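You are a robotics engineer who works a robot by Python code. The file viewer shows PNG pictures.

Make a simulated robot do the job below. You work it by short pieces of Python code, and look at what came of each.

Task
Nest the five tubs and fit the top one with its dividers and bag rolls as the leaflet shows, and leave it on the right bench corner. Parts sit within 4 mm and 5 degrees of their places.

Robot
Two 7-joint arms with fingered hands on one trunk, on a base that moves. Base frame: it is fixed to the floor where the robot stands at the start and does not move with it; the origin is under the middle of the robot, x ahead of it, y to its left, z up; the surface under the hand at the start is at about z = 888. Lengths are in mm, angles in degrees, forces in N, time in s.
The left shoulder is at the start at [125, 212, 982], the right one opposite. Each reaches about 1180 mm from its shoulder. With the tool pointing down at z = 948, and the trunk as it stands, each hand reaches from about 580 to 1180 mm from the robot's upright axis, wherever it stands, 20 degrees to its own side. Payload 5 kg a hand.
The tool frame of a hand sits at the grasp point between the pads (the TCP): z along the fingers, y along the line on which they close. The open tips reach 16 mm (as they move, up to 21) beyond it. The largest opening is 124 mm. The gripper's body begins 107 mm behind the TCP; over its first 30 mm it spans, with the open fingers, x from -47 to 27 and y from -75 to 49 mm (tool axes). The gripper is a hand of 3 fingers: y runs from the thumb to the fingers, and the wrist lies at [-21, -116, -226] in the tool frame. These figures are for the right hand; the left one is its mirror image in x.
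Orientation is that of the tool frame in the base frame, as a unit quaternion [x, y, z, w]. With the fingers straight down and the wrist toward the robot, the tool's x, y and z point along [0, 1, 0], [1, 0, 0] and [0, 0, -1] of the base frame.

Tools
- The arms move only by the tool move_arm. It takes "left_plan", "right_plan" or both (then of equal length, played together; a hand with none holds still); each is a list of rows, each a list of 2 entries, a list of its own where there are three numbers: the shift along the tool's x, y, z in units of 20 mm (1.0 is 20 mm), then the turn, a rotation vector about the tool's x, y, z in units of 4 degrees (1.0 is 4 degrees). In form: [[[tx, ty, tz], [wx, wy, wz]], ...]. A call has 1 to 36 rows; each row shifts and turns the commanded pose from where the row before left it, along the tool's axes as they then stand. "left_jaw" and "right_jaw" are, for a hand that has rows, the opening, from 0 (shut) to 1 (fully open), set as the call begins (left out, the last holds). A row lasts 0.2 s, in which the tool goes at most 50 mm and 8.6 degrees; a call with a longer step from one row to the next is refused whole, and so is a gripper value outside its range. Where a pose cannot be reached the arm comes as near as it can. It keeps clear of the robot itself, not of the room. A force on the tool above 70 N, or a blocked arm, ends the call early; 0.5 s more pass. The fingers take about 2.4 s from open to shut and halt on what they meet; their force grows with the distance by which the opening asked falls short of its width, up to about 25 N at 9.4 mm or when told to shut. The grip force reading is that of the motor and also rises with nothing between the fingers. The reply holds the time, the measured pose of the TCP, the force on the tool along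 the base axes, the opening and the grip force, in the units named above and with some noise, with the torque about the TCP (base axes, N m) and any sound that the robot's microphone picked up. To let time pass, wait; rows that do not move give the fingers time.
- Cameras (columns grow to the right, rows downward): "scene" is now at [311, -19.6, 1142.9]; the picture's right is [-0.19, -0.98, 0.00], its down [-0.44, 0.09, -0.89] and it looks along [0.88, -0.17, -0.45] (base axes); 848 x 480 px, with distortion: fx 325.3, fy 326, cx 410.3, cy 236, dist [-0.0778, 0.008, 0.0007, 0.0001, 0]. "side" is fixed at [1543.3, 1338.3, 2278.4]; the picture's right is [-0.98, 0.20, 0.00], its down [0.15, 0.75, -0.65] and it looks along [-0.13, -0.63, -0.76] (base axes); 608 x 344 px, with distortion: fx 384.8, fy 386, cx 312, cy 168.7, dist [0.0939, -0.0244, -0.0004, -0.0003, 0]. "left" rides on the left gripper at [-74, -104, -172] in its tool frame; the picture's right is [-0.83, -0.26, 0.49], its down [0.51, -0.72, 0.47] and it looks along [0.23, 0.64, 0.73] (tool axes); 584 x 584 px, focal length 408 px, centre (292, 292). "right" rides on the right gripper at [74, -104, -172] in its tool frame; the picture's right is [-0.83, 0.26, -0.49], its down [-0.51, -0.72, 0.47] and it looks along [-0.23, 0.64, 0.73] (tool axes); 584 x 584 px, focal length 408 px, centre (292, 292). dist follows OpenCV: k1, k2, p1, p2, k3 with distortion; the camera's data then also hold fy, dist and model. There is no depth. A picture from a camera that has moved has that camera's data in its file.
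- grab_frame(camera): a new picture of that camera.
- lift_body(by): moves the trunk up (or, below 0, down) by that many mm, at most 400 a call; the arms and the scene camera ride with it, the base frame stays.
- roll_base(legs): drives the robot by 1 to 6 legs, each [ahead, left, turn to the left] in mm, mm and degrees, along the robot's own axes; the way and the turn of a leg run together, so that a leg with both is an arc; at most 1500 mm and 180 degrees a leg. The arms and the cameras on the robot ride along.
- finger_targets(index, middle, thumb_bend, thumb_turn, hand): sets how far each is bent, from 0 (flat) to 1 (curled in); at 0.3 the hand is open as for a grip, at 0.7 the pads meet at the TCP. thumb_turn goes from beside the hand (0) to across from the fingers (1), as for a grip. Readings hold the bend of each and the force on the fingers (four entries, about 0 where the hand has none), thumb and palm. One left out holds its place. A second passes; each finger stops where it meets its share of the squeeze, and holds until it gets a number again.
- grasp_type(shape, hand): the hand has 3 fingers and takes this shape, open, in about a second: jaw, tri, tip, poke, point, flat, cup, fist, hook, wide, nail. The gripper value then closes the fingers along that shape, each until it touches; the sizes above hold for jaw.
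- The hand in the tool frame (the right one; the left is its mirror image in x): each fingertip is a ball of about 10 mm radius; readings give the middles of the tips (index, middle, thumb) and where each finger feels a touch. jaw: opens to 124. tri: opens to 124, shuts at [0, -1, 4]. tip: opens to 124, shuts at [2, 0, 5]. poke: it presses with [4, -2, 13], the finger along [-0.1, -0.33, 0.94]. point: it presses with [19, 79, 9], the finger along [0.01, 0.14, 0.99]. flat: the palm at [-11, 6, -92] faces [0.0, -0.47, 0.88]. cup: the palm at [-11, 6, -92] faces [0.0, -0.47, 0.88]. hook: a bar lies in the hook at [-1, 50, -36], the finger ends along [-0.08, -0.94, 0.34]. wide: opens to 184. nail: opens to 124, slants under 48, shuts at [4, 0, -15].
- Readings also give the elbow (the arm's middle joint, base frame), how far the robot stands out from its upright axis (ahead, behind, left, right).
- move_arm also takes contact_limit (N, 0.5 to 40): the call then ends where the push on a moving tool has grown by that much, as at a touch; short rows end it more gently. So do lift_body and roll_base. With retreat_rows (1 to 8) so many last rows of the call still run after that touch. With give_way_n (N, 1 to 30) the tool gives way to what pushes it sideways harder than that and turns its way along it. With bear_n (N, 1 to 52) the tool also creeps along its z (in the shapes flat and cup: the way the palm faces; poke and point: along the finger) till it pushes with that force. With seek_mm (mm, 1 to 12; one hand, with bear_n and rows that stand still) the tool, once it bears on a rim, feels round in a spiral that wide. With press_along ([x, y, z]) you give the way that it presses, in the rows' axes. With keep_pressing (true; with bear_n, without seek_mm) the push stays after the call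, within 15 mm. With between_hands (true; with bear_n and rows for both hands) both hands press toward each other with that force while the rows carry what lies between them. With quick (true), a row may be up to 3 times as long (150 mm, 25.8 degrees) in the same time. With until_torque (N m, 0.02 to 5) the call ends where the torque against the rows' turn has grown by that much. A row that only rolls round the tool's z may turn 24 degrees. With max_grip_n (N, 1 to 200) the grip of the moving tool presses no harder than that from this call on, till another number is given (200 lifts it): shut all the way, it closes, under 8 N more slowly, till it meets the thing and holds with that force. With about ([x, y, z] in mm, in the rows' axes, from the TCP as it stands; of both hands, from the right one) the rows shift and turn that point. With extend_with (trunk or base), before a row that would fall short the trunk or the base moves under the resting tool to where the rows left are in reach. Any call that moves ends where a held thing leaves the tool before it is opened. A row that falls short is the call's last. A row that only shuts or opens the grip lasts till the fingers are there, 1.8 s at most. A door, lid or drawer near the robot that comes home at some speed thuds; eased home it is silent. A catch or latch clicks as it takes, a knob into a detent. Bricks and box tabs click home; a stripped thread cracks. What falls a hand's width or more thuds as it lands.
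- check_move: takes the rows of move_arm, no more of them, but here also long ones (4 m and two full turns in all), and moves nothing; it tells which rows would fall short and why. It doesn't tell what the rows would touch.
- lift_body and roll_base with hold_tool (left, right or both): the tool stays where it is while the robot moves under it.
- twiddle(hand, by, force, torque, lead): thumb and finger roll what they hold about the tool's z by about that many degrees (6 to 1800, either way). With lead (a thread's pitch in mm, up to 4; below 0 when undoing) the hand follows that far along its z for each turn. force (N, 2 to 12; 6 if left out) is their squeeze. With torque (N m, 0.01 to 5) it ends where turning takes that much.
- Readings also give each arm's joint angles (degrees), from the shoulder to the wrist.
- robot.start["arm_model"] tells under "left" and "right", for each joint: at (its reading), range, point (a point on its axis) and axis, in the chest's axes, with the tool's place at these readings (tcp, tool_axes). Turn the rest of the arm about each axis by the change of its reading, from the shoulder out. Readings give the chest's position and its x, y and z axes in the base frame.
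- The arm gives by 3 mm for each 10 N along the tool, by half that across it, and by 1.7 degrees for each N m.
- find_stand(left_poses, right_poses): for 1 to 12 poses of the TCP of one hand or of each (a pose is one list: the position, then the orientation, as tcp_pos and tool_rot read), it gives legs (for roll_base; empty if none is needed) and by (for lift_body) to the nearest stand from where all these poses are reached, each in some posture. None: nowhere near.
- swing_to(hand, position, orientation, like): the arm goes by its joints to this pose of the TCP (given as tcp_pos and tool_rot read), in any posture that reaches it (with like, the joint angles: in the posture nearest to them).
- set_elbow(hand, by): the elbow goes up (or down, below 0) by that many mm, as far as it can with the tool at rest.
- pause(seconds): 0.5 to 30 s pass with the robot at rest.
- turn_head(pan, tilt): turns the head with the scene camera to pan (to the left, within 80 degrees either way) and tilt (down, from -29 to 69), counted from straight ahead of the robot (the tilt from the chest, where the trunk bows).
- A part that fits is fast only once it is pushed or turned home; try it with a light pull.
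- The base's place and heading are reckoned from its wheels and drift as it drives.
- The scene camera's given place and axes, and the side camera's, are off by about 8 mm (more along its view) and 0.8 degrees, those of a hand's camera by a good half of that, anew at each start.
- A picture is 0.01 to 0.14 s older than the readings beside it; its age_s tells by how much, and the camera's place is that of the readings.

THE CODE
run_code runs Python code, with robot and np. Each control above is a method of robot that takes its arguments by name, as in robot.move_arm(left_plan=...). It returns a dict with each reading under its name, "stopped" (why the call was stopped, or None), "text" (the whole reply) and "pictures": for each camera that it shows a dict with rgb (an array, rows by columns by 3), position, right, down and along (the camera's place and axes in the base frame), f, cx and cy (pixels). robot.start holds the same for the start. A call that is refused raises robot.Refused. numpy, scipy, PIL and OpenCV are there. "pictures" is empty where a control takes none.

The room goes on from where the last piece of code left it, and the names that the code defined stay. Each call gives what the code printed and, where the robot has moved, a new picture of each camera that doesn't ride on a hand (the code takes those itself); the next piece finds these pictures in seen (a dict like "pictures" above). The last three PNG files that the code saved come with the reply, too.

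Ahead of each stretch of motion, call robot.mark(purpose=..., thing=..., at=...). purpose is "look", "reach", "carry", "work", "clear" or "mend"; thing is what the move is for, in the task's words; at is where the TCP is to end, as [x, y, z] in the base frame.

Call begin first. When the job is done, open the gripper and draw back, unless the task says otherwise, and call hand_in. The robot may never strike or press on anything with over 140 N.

Request:
begin()

```text
The code runs in /workdir/runs/start0.
clock: 0.0
left_tcp_pos: [485.3, 432.8, 1214.1]
left_tool_rot: [0.707, 0.707, -0.001, 0.0]
left_wrist_force: [0.3, 0.3, 0.9]
left_moment: [0.03, -0.04, -0.01]
left_grip_width: 123.7
left_grip_force: 0.1
left_shape: jaw
left_bend: [0.3, 0.3, 0.3, 0.97]
left_finger forces: [0.0, 0.0, 0.0, 0.0, 0.0, 0.0]
left_fingertips: [[-9.5, 71.2, 3.7], [15.7, 70.7, 5.1], [-0.3, -71.5, 2.3]]
left_joint angles: [56.4, 107.4, 39.2, 112.3, 111.3, -98.3, 32.8]
left_elbow: [109.6, 659.7, 1146.8]
right_tcp_pos: [677.4, -84.7, 1128.8]
right_tool_rot: [0.707, 0.707, 0.0, 0.0]
right_wrist_force: [0.1, 0.2, 1.0]
right_moment: [0.01, -0.02, -0.02]
right_grip_width: 123.5
right_grip_force: 0.1
right_shape: jaw
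right_bend: [0.3, 0.3, 0.3, 0.97]
right_finger forces: [0.0, 0.0, 0.0, 0.1, 0.0, 0.1]
right_fingertips: [[9.4, 70.9, 3.4], [-16.1, 72.1, 5.2], [0.1, -72.8, 1.6]]
right_joint angles: [144.6, 35.1, -55.3, 110.6, 77.7, -115.2, 66.8]
right_elbow: [517.9, -462.2, 1096.4]
trunk travel left (down, up): [-175.0, 388.0]
robot x, y, heading: [2.6, -1.1, 0.2]
stands out: [773.0, 305.0, 751.0, 554.0]
chest position: [108.5, 0.5, 996.3]
chest axes: [[0.7503, 0.0, -0.6611], [0.0, 1.0, 0.0], [0.6611, 0.0, 0.7503]]
head pan, tilt: [-11.2, 26.5]
at 0 s; pictures: scene, side
```

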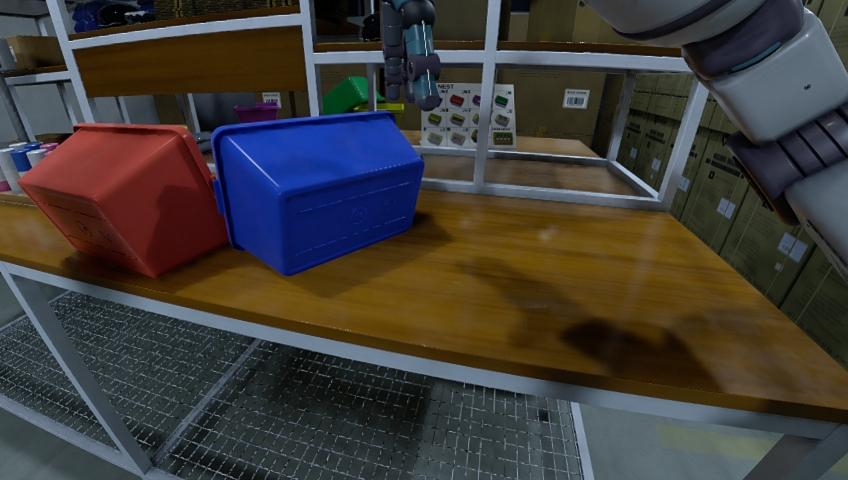

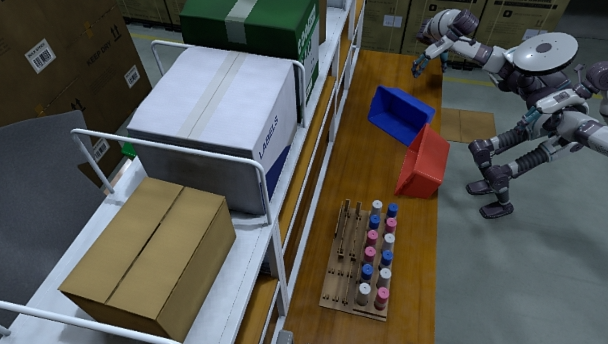

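```python
import numpy as np, cv2, os
from PIL import Image
print(robot.start.keys())
print(robot.start['pictures'].keys())
for k,v in robot.start['pictures'].items():
    print(k,{a:b for a,b in v.items() if a!='rgb'})
print(robot.start['arm_model'])
def save(img,name,scale=1,box=None):
    im=Image.fromarray(np.asarray(img).astype(np.uint8))
    if box: im=im.crop(box)
    if scale!=1: im=im.resize((int(im.width*scale),int(im.height*scale)),Image.BICUBIC)
    im.save(name); return name
S0=robot.start['pictures']['scene']; D0=robot.start['pictures']['side']
save(S0['rgb'],'a.png',6,(400,70,540,165))
r=robot.grab_frame(camera='right'); print(r.keys()); R0=r['pictures']['right']
l=robot.grab_frame(camera='left'); L0=l['pictures']['left']
save(R0['rgb'],'b.png',1.5); save(L0['rgb'],'c.png',1.5)
print(os.getcwd())
```

```text
dict_keys(['stopped', 'text', 'clock', 'left_tcp_pos', 'left_tool_rot', 'left_wrist_force', 'left_moment', 'left_grip_width', 'left_grip_force', 'left_shape', 'left_bend', 'left_finger forces', 'left_fingertips', 'left_joint angles', 'left_elbow', 'right_tcp_pos', 'right_tool_rot', 'right_wrist_force', 'right_moment', 'right_grip_width', 'right_grip_force', 'right_shape', 'right_bend', 'right_finger forces', 'right_fingertips', 'right_joint angles', 'right_elbow', 'trunk travel left (down, up)', 'robot x, y, heading', 'stands out', 'chest position', 'chest axes', 'head pan, tilt', 'pictures', 'arm_model'])
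dict_keys(['scene', 'right', 'left', 'side'])
scene {'position': array([ 311. ,  -19.6, 1142.9]), 'right': array([-0.1944, -0.9809,  0.    ]), 'down': array([-0.4381,  0.0868, -0.8947]), 'along': array([ 0.8777, -0.174 , -0.4466]), 'f': 325.3, 'cx': 410.3, 'cy': 236.0, 'fy': 326.0, 'dist': array([-0.0778,  0.008 ,  0.0007,  0.0001,  0.    ]), 'model': 'radial', 'age_s': 0.029}
right {'position': array([ 573.2,  -11.1, 1300.8]), 'right': array([ 0.2616, -0.8302,  0.4923]), 'down': array([-0.7219, -0.5069, -0.4711]), 'along': array([ 0.6407, -0.2321, -0.7319]), 'f': 408.1, 'cx': 292.0, 'cy': 292.0, 'age_s': 0.044}
left {'position': array([ 380.3,  358.5, 1387.2]), 'right': array([-0.2612, -0.831 , -0.4912]), 'down': array([-0.7219,  0.506 , -0.4721]), 'along': array([ 0.6408,  0.2312, -0.732 ]), 'f': 408.1, 'cx': 292.0, 'cy': 292.0, 'age_s': 0.021}
side {'position': array([1543.3, 1338.3, 2278.4]), 'right': array([-0.9799,  0.1994,  0.    ]), 'down': array([ 0.1523,  0.7484, -0.6455]), 'along': array([-0.1287, -0.6325, -0.7638]), 'f': 384.8, 'cx': 312.0, 'cy': 168.7, 'fy': 386.0, 'dist': array([ 0.0939, -0.0244, -0.0004, -0.0003,  0.    ]), 'model': 'radial', 'age_s': 0.044}
{'left': {'at': [56.43, 107.41, 39.17, 112.27, 111.26, -98.27, 32.83], 'range': [[-66.0, 170.0], [-23.0, 147.0], [-147.0, 147.0], [2.0, 144.0], [-164.0, 164.0], [-115.0, 115.0], [-172.0, 172.0]], 'point': [[20.0, 127.9, 0.0], [20.0, 211.7, 0.0], [-15.8, 348.7, 23.7], [-101.9, 661.4, 114.3], [-107.4, 614.8, 252.3], [-99.5, 453.7, 505.6], [-45.6, 453.7, 494.5]], 'axis': [[0.0, -1.0, 0.0], [0.553, 0.0, 0.8332], [0.2492, -0.9542, -0.1654], [0.9657, 0.2319, 0.1172], [-0.0264, 0.5365, -0.8435], [-0.1093, -0.8403, -0.531], [-0.9795, 0.0002, 0.2013]], 'slides': [False, False, False, False, False, False, False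], 'tcp': [136.5, 432.3, 413.0], 'tool_axes': [[0.0002, 1.0, -0.0001], [0.7502, -0.0001, 0.6612], [0.6612, -0.0002, -0.7502]]}, 'right': {'at': [144.62, 35.1, -55.32, 110.61, 77.73, -115.17, 66.84], 'range': [[-66.0, 170.0], [-23.0, 147.0], [-147.0, 147.0], [2.0, 144.0], [-164.0, 164.0], [-115.0, 115.0], [-172.0, 172.0]], 'point': [[20.0, -128.0, 0.0], [20.0, -211.7, 0.0], [88.0, -294.3, 95.7], [239.8, -462.6, 344.8], [204.6, -355.9, 437.7], [101.0, -106.0, 568.1], [154.9, -106.0, 557.0]], 'axis': [[0.0, -1.0, 0.0], [0.8154, 0.0, -0.579], [0.4737, -0.575, 0.6671], [-0.8599, -0.4655, 0.2093], [-0.3448, 0.8321, 0.4344], [0.1851, -0.3934, 0.9005], [0.9795, -0.0001, -0.2014]], 'slides': [False, False, False, False, False, False, False], 'tcp': [337.0, -84.7, 475.4], 'tool_axes': [[0.0001, 1.0, 0.0001], [0.7503, -0.0001, 0.6611], [0.6611, 0.0, -0.7503]]}}
dict_keys(['stopped', 'text', 'taken', 'pictures'])
/workdir/runs/start0
at 0 s; pictures: a.png, b.png, c.png
```

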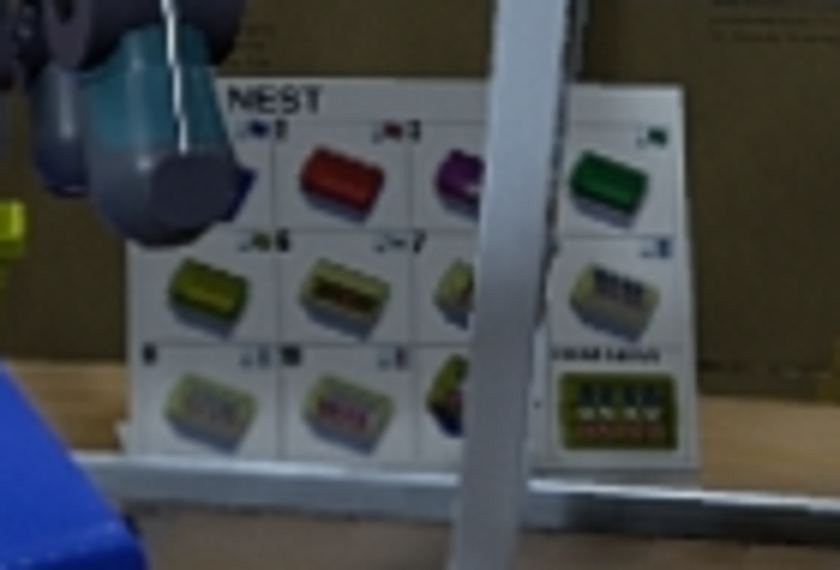

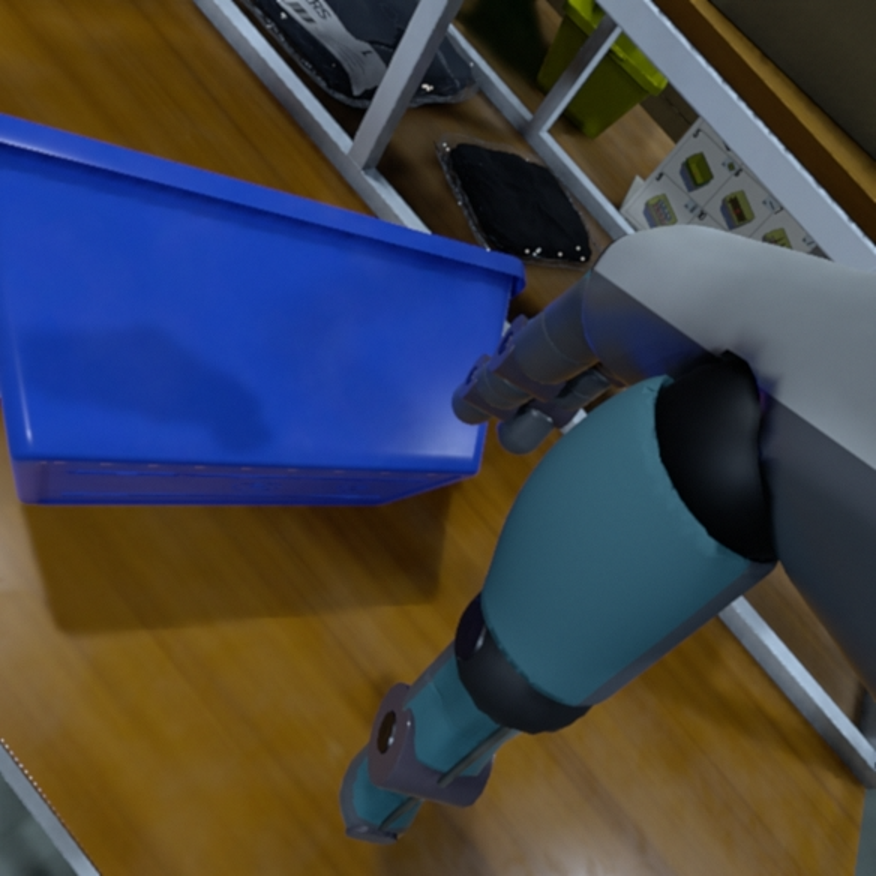

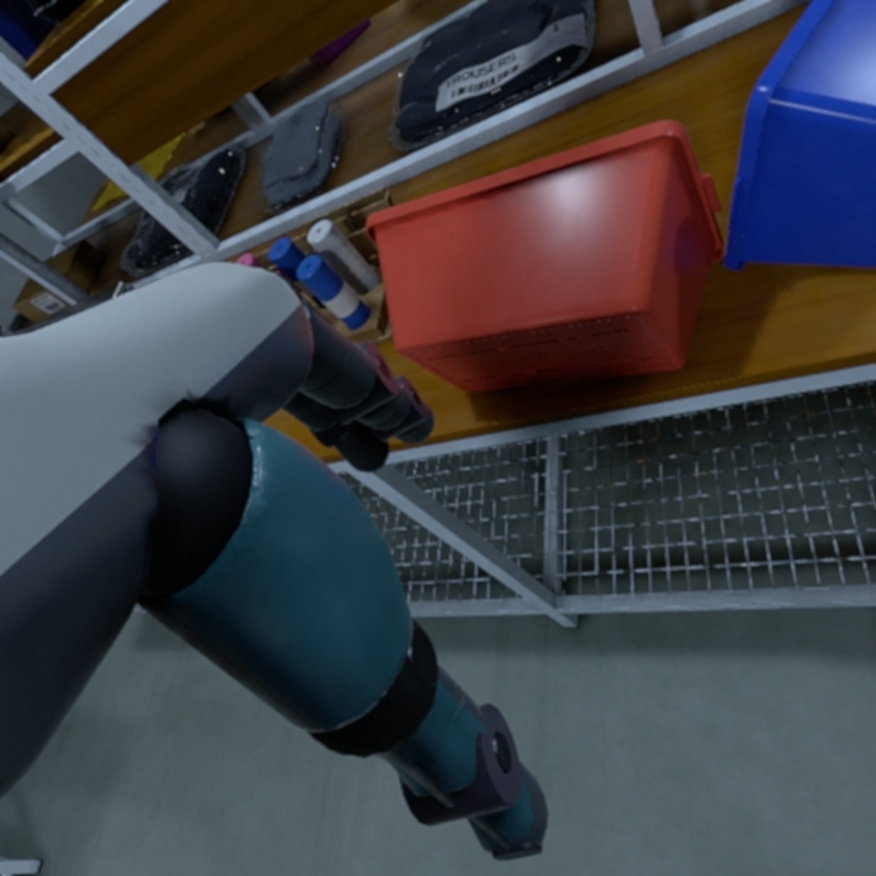

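```python
save(D0['rgb'],'a.png',3)
save(S0['rgb'],'b.png',3,(0,0,560,300))
save(D0['rgb'],'c.png',7,(300,180,430,330))
```

```text
at 0 s; pictures: a.png, b.png, c.png
```

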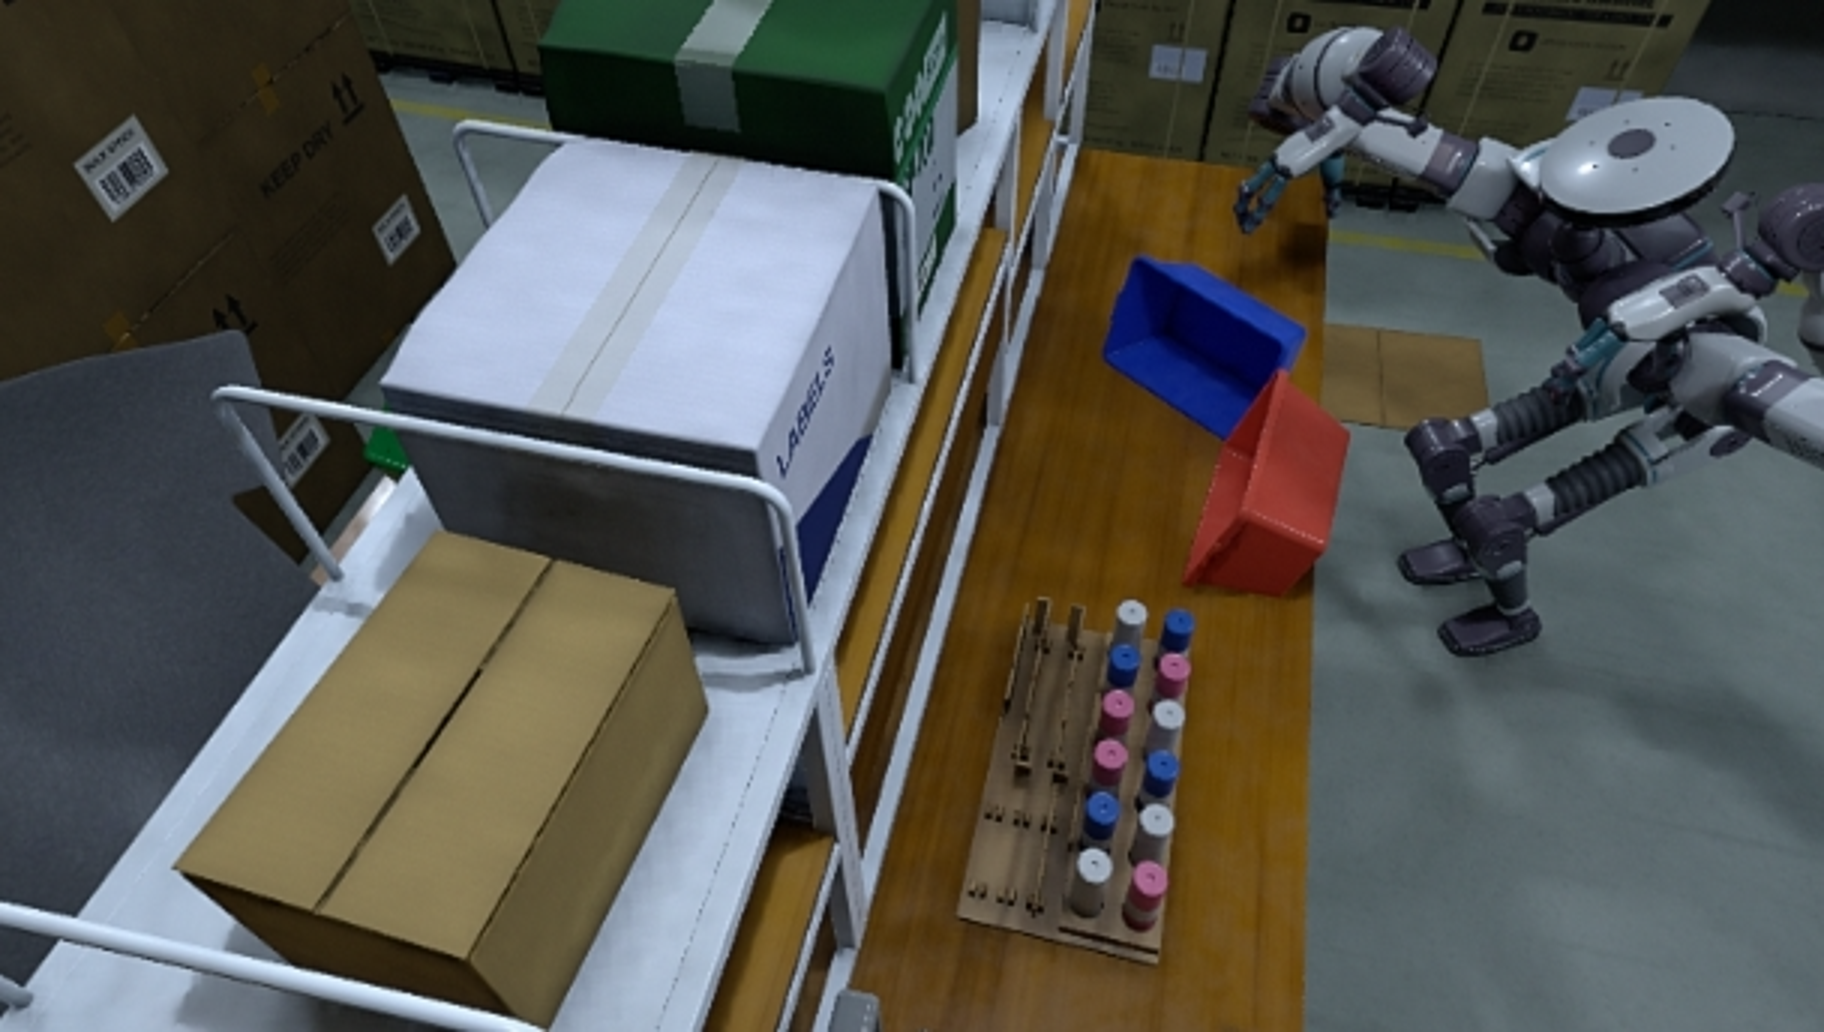

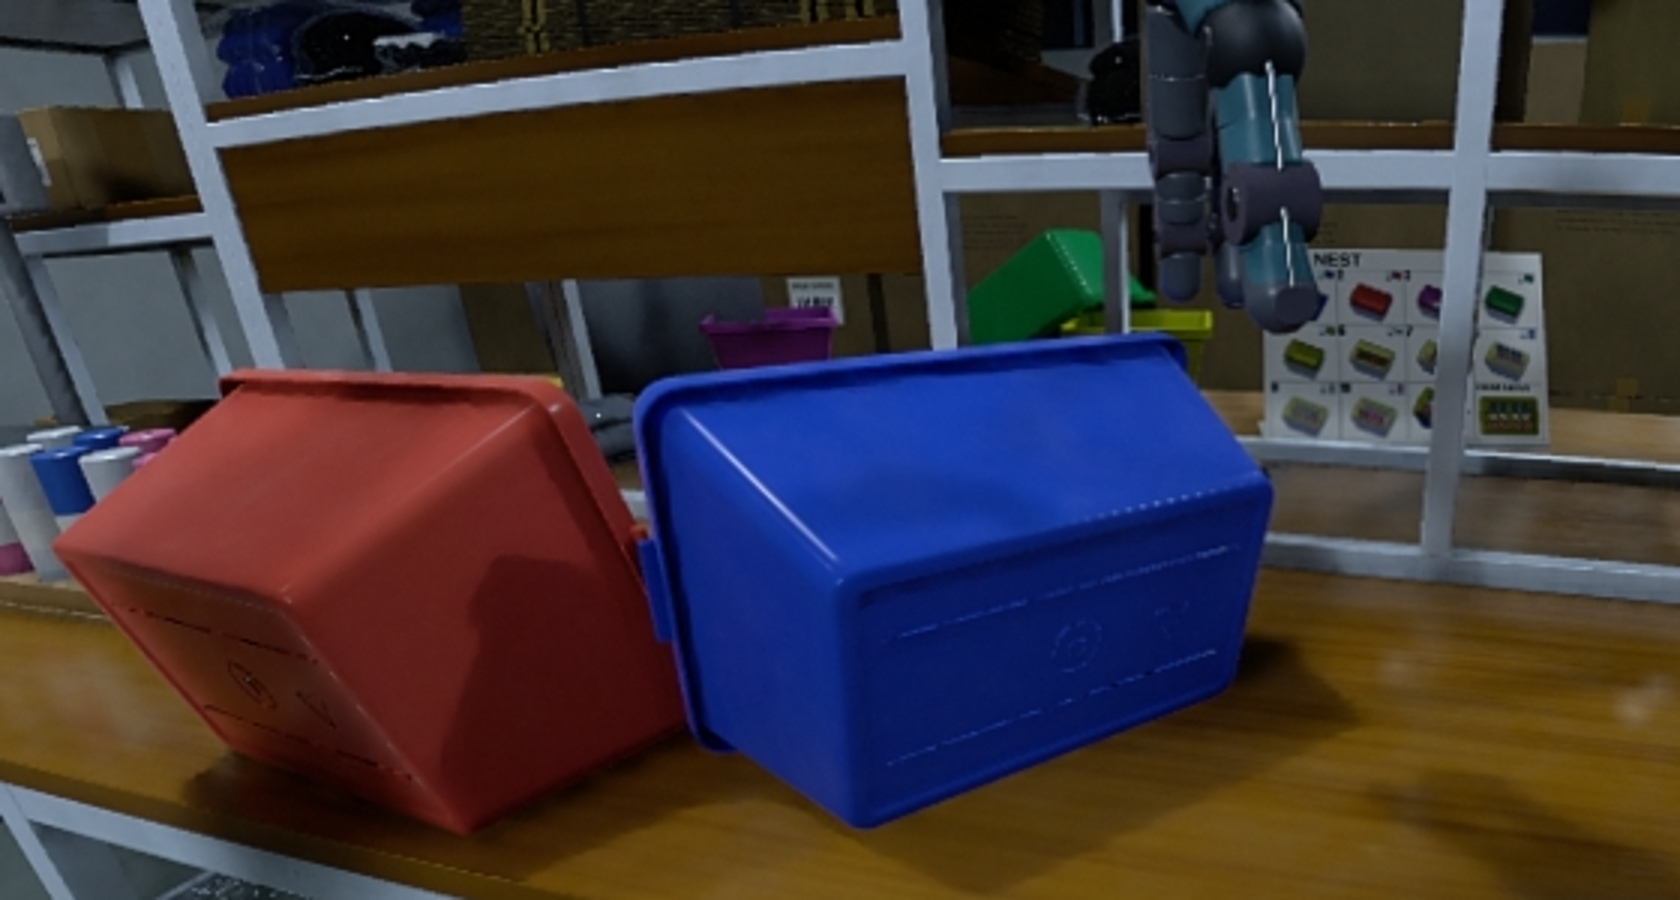

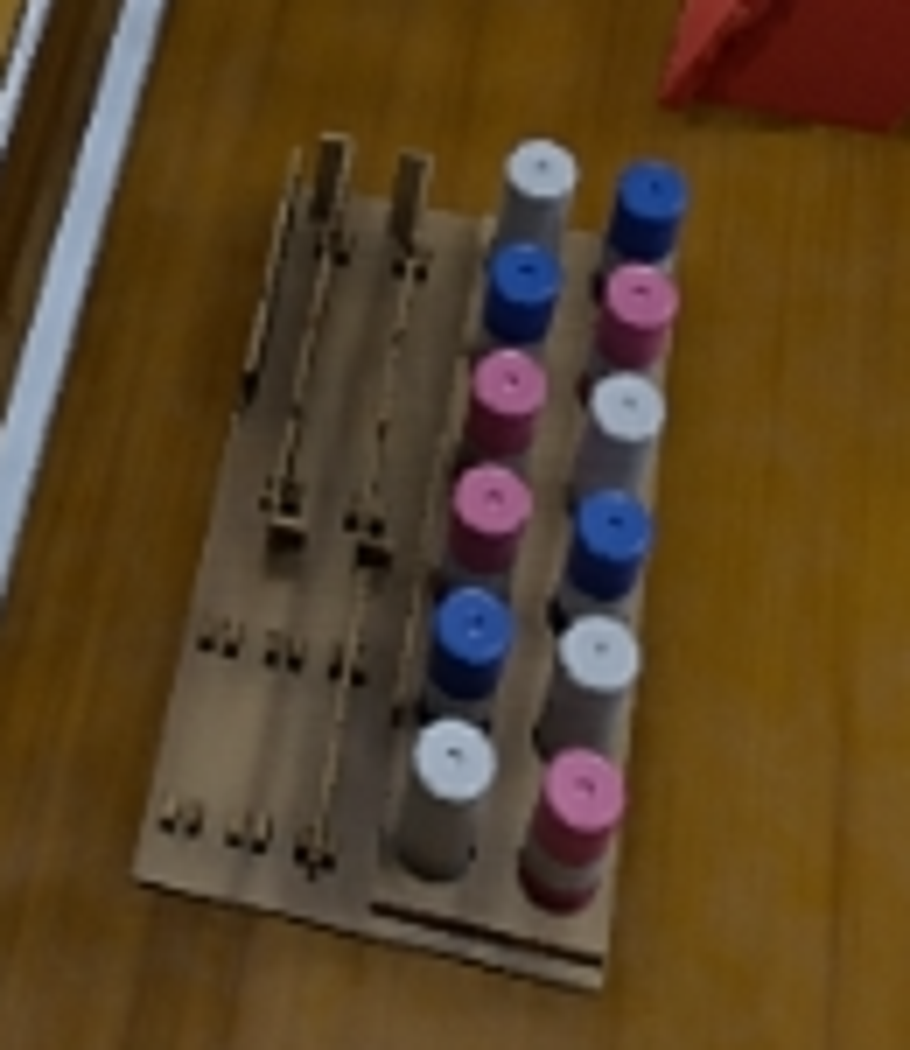

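```python
from scipy.spatial.transform import Rotation as Rot
from scipy.optimize import least_squares
np.set_printoptions(precision=1,suppress=True,linewidth=160)
def Kof(c): return np.array([[c['f'],0,c['cx']],[0,c.get('fy',c['f']),c['cy']],[0,0,1.]])
def Dof(c): return np.array(c.get('dist',np.zeros(5)),float)
def Rof(c):
    M=np.stack([c['right'],c['down'],c['along']],1).astype(float)
    u,s,vt=np.linalg.svd(M); return u@vt
def ray(c,uv):
    uv=np.array(uv,float).reshape(-1,1,2)
    p=cv2.undistortPointsIter(uv,Kof(c),Dof(c),None,None,(cv2.TERM_CRITERIA_COUNT|cv2.TERM_CRITERIA_EPS,50,1e-9)).reshape(-1,2)
    d=np.c_[p,np.ones(len(p))]@Rof(c).T
    d/=np.linalg.norm(d,axis=1)[:,None]
    return d[0] if len(d)==1 else d
def onz(c,uv,z):
    d=ray(c,uv); o=np.array(c['position'],float)
    return o+d*((z-o[2])/d[...,2])[...,None]
def onx(c,uv,x):
    d=ray(c,uv); o=np.array(c['position'],float)
    return o+d*((x-o[0])/d[...,0])[...,None]
def proj(c,P):
    P=np.array(P,float); one=P.ndim==1
    Q=(P.reshape(-1,3)-np.array(c['position']))@Rof(c)
    x=Q[:,0]/Q[:,2]; y=Q[:,1]/Q[:,2]; k1,k2,p1,p2,k3=Dof(c)
    r2=x*x+y*y; f=1+k1*r2+k2*r2*r2+k3*r2**3
    xd=x*f+2*p1*x*y+p2*(r2+2*x*x); yd=y*f+p1*(r2+2*y*y)+2*p2*x*y
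    K=Kof(c); out=np.c_[K[0,0]*xd+K[0,2],K[1,1]*yd+K[1,2]]
    return out[0] if one else out
def tri(*obs):
    A=np.zeros((3,3)); b=np.zeros(3)
    for c,uv in obs:
        d=ray(c,uv); M=np.eye(3)-np.outer(d,d); A+=M; b+=M@np.array(c['position'])
    P=np.linalg.solve(A,b)
    return P,[np.round(proj(c,P)-np.array(uv),1) for c,uv in obs]
def zoom(c,box,scale,name,grid=10,pts=None,lines=None,gain=1.0,gamma=1.0):
    img=c['rgb'] if isinstance(c,dict) else c
    img=np.clip(255*(np.clip(img.astype(float)*gain,0,255)/255)**gamma,0,255).astype(np.uint8)
    x0,y0,x1,y1=box
    im=np.array(Image.fromarray(img).crop(box).resize((int((x1-x0)*scale),int((y1-y0)*scale)),Image.BICUBIC))
    T=lambda p:(int(round((p[0]-x0+.5)*scale*4)),int(round((p[1]-y0+.5)*scale*4)))
    if grid:
        for x in range((x0//grid+1)*grid,x1,grid):
            X=int((x-x0+.5)*scale); cv2.line(im,(X,0),(X,8),(255,255,0),1); cv2.putText(im,str(x),(X-12,20),0,0.38,(255,255,0),1)
        for y in range((y0//grid+1)*grid,y1,grid):
            Y=int((y-y0+.5)*scale); cv2.line(im,(0,Y),(8,Y),(255,255,0),1); cv2.putText(im,str(y),(10,Y+4),0,0.38,(255,255,0),1)
    if pts is not None:
        for p in np.array(pts).reshape(-1,2):
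            if np.all(np.abs(p)<5000): cv2.circle(im,T(p),10,(0,255,255),1,cv2.LINE_AA,2)
    if lines is not None:
        for L in lines:
            L=np.array(L)
            if np.all(np.abs(L)<5000): cv2.polylines(im,[np.array([T(p) for p in L],np.int32)],False,(0,255,255),1,cv2.LINE_AA,2)
    Image.fromarray(im).save(name)
print('bench scene',onz(S0,[(668,213),(846,420),(0,254),(424,356),(420,189)],888))
print('bench side',onz(D0,[(1327/3,170/3),(1082/3,153/3),(1305/3,1030/3),(850/3,990/3)],888))
print('board',onz(D0,[(300+135/7,180+878/7),(300+603/7,180+988/7),(300+680/7,180+235/7),(300+290/7,180+190/7)],891))
print('green side',onz(D0,[(370/3,455/3),(385/3,480/3),(320/3,575/3)],888))
print('leaflet',onz(S0,[(421,147),(516,149)],888))
print('far bench',onz(S0,[(580,140),(600,157)],888))
print('boxes floor',onz(D0,[(1340/3,205/3),(1440/3,215/3),(1350/3,240/3),(390/3,75/3),(540/3,100/3),(460/3,265/3),(330/3,520/3)],0))
```

```text
bench scene [[ 813.4 -690.3  888. ]
 [ 378.  -429.   888. ]
 [ 886.   615.8  888. ]
 [ 542.1  -79.6  888. ]
 [1062.1 -192.9  888. ]]
bench side [[ 347.5 -531.8  888. ]
 [ 816.4 -698.7  888. ]
 [1056.5 1020.4  888. ]
 [1551.2  880.3  888. ]]
board [[1412.   824.7  891. ]
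 [1194.1  922.9  891. ]
 [1002.6  507.4  891. ]
 [1227.6  428.7  891. ]]
green side [[2176.8  -98.6  888. ]
 [2149.   -38.7  888. ]
 [2221.   136.2  888. ]]
leaflet [[1570.1 -312.   888. ]
 [1474.3 -669.5  888. ]]
far bench [[ 1630.4 -1078.4   888. ]
 [ 1308.8  -921.3   888. ]]
boxes floor [[ -378.9 -1535.9     0. ]
 [ -660.4 -1416.3     0. ]
 [ -334.6 -1359.      0. ]
 [ 2686.7 -2933.1     0. ]
 [ 2166.2 -2682.1     0. ]
 [ 2397.  -1784.7     0. ]
 [ 2653.   -805.8     0. ]]
at 0 s; pictures: none, as the robot has not moved
```

```python
robot.mark(purpose="look",thing="way round the bench",at=[677,-85,1129])
r=robot.turn_head(pan=-70,tilt=26)
print(r['text'])
S1=r['pictures'].get('scene') if r['pictures'] else robot.grab_frame(camera='scene')['pictures']['scene']
save(S1['rgb'],'a.png',2)
```

```text
clock: 1.7
left_tcp_pos: [485.3, 432.8, 1214.2]
left_tool_rot: [0.707, 0.707, -0.001, 0.0]
left_wrist_force: [-0.6, 0.6, -0.1]
left_moment: [0.01, 0.0, 0.01]
left_grip_width: 123.7
left_grip_force: 0.0
left_shape: jaw
left_bend: [0.3, 0.3, 0.3, 0.97]
left_finger forces: [0.0, 0.1, 0.0, 0.1, 0.1, 0.0]
left_fingertips: [[-9.5, 71.2, 3.7], [15.7, 70.7, 5.1], [-0.3, -71.5, 2.3]]
left_joint angles: [56.4, 107.4, 39.2, 112.3, 111.3, -98.3, 32.8]
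left_elbow: [109.6, 659.7, 1146.8]
right_tcp_pos: [677.4, -84.7, 1128.8]
right_tool_rot: [0.707, 0.707, 0.0, 0.0]
right_wrist_force: [-0.9, 0.4, 0.4]
right_moment: [0.05, 0.02, -0.02]
right_grip_width: 123.8
right_grip_force: 0.0
right_shape: jaw
right_bend: [0.3, 0.3, 0.3, 0.97]
right_finger forces: [0.1, 0.0, 0.0, 0.0, 0.1, 0.0]
right_fingertips: [[9.4, 70.9, 3.4], [-16.1, 72.1, 5.2], [0.1, -72.8, 1.6]]
right_joint angles: [144.6, 35.1, -55.3, 110.6, 77.7, -115.2, 66.8]
right_elbow: [517.9, -462.2, 1096.4]
trunk travel left (down, up): [-175.0, 388.0]
robot x, y, heading: [2.6, -1.1, 0.2]
stands out: [773.0, 305.0, 751.0, 554.0]
chest position: [108.5, 0.5, 996.3]
chest axes: [[0.7503, 0.0, -0.6611], [0.0, 1.0, 0.0], [0.6611, 0.0, 0.7503]]
head pan, tilt: [-70.0, 26.0]
at 2 s; pictures: scene, side, a.png
```

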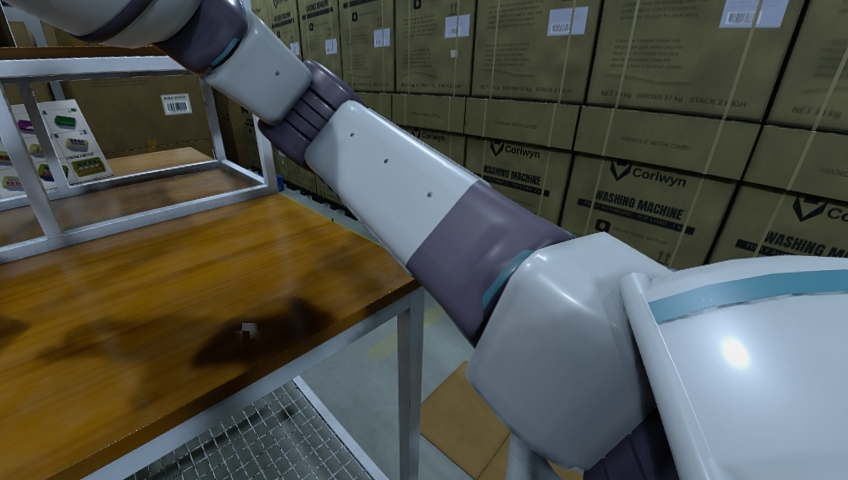

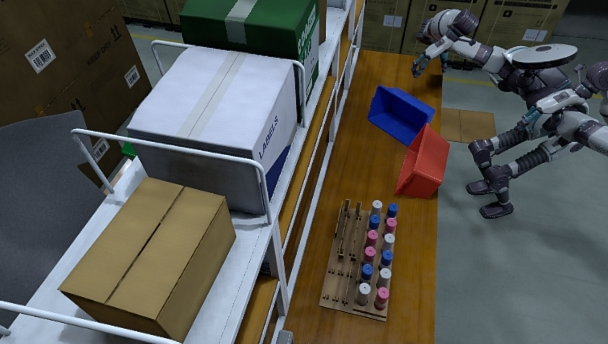

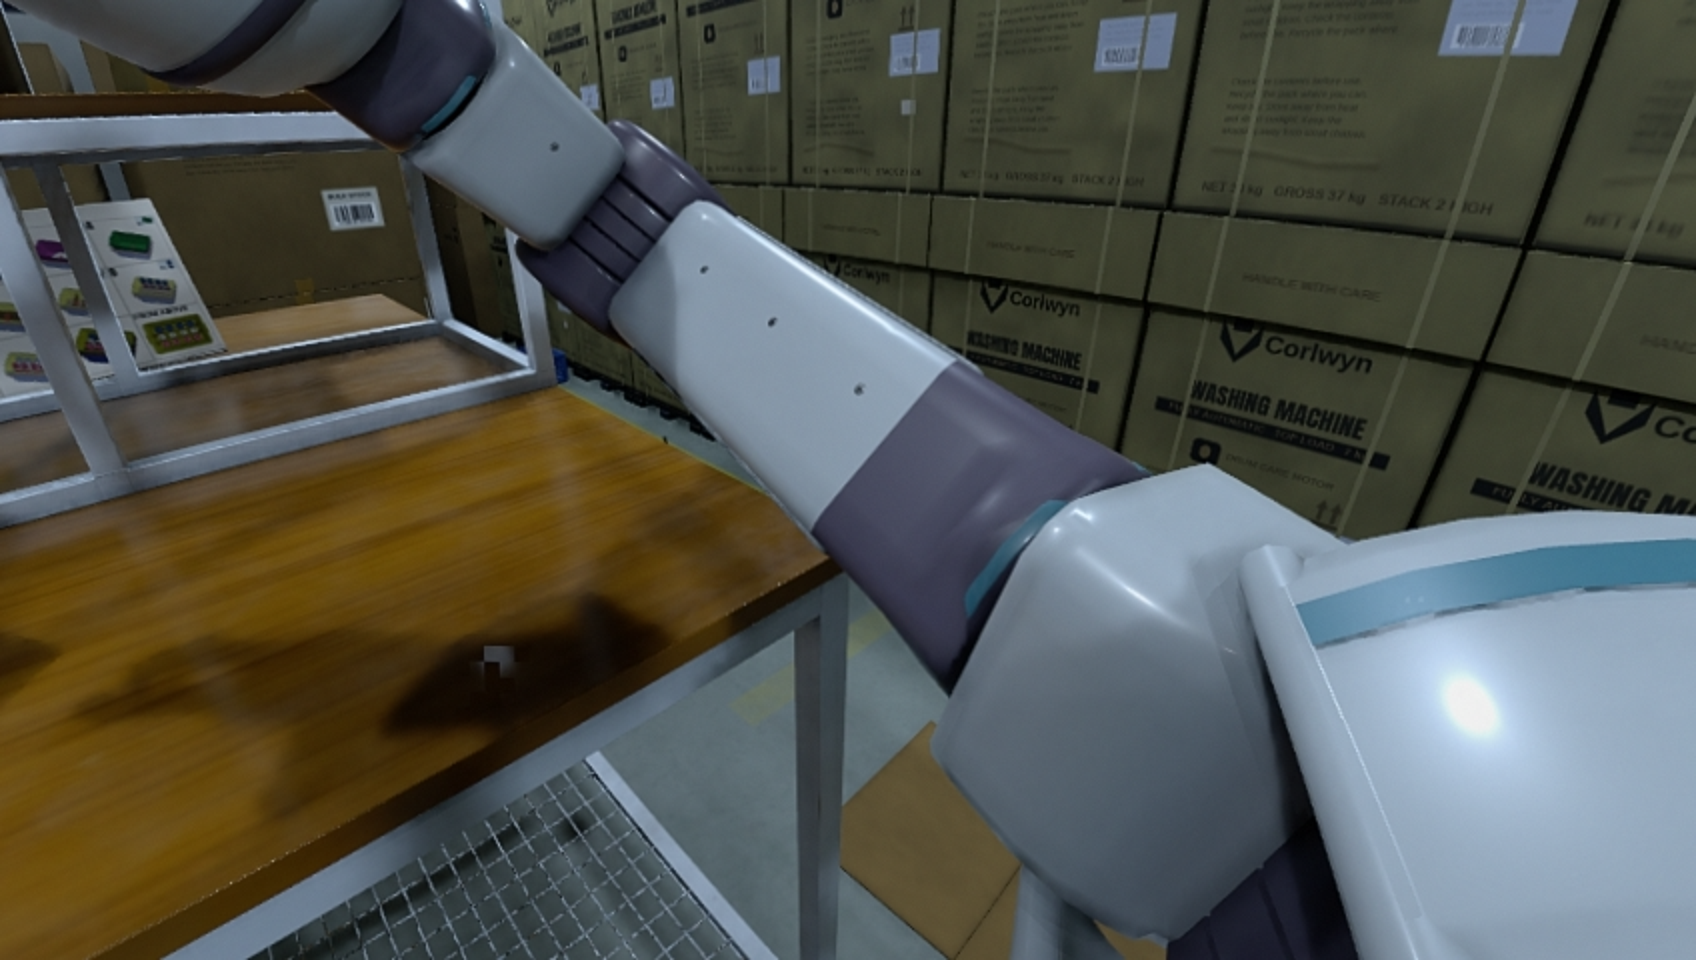

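```python
robot.mark(purpose="look",thing="dividers and bag rolls",at=[677,-85,1129])
r=robot.turn_head(pan=35,tilt=20)
S2=robot.grab_frame(camera='scene')['pictures']['scene']
save(S2['rgb'],'a.png',2)
print({a:b for a,b in S2.items() if a!='rgb'})
```

```text
{'position': array([ 296.2,   59.1, 1154.3]), 'right': array([ 0.6, -0.8,  0. ]), 'down': array([-0.3, -0.2, -0.9]), 'along': array([ 0.8,  0.5, -0.3]), 'f': 325.3, 'cx': 410.3, 'cy': 236.0, 'fy': 326.0, 'dist': array([-0.1,  0. ,  0. ,  0. ,  0. ]), 'model': 'radial', 'age_s': 0.042}
at 4 s; pictures: scene, side, a.png
```

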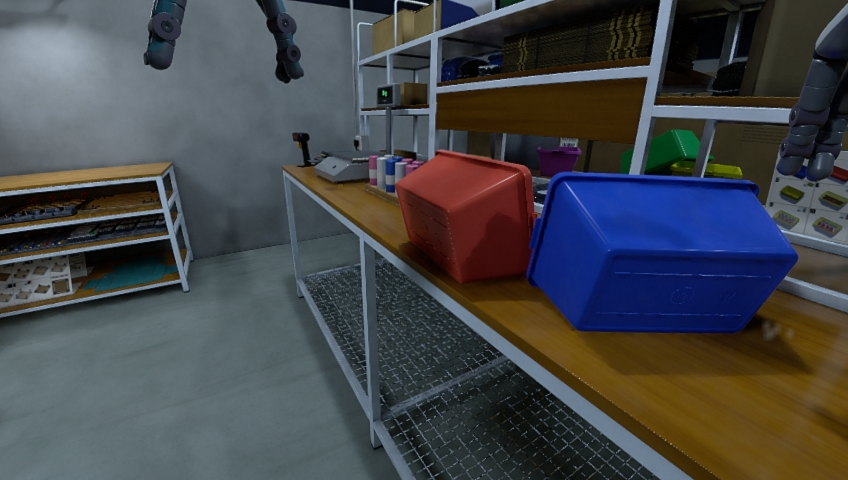

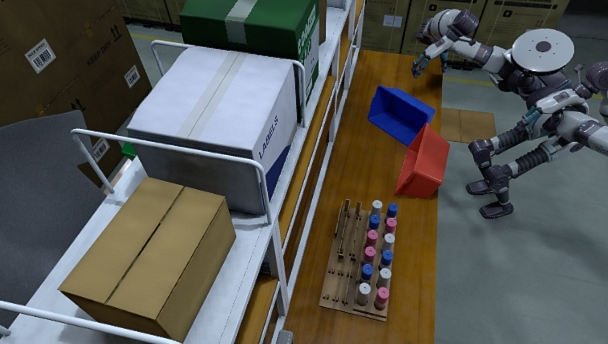

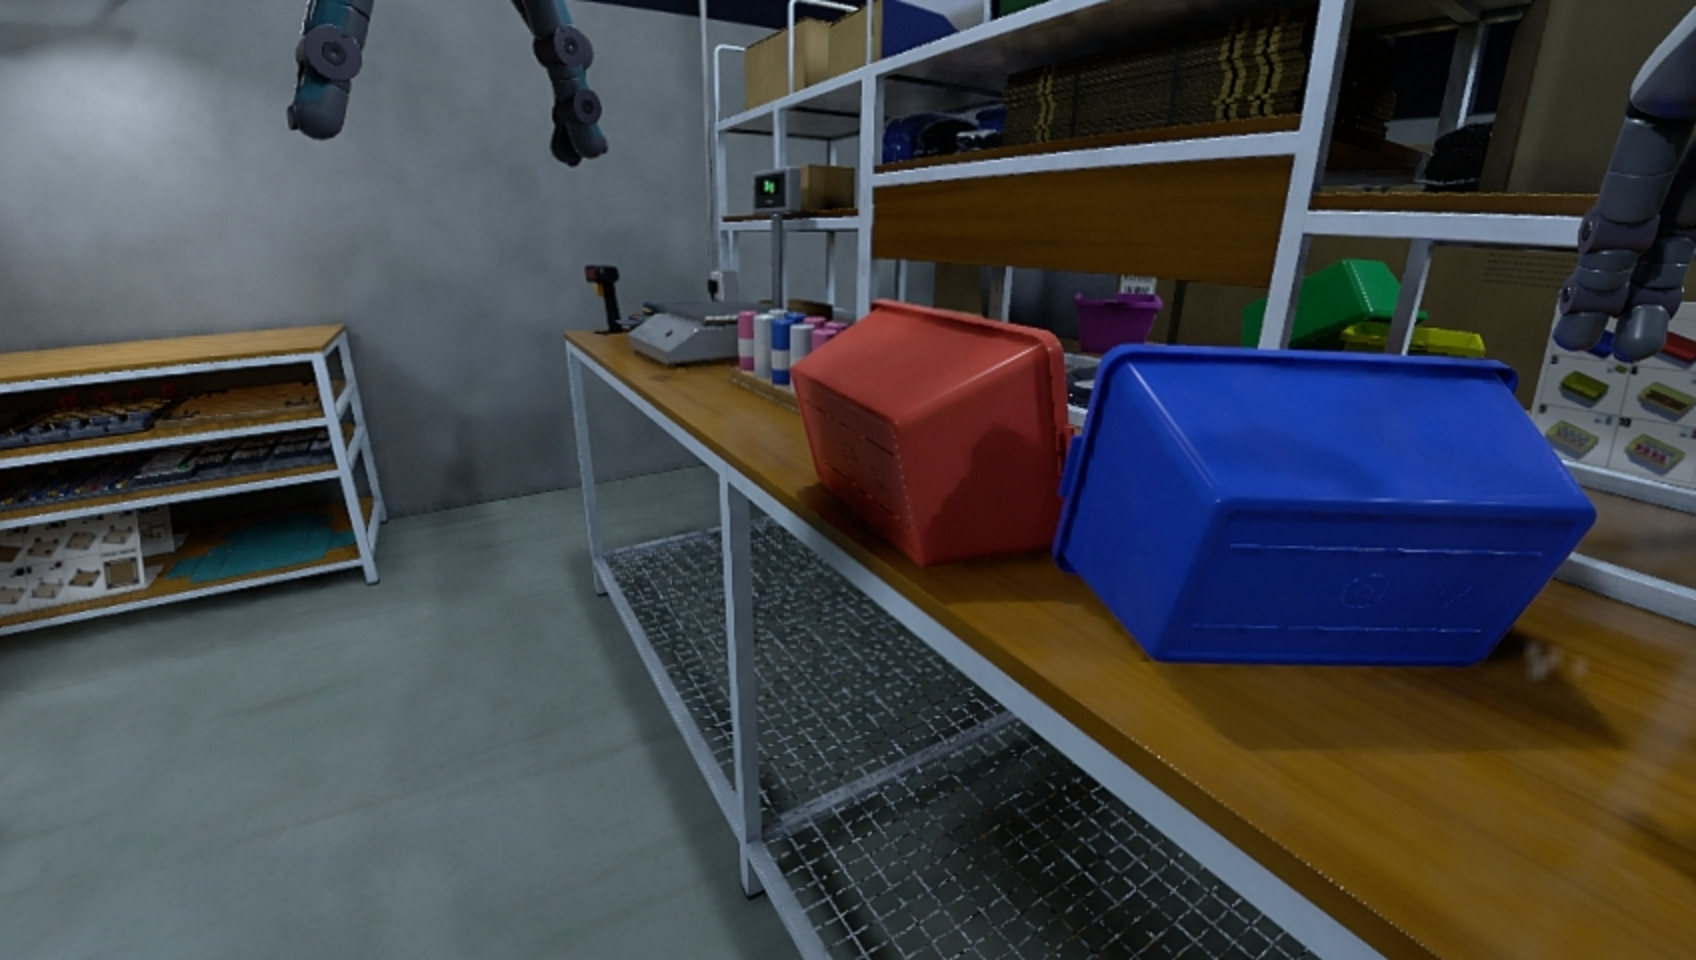

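```python
zoom(S2,(385,140,810,345),4,'a.png',20,gain=1.4)
zoom(D0,(355,75,460,210),8,'b.png',10,gain=1.5)
zoom(L0,(230,0,584,290),4,'c.png',20,gain=1.3)
```

```text
at 4 s; pictures: a.png, b.png, c.png
```

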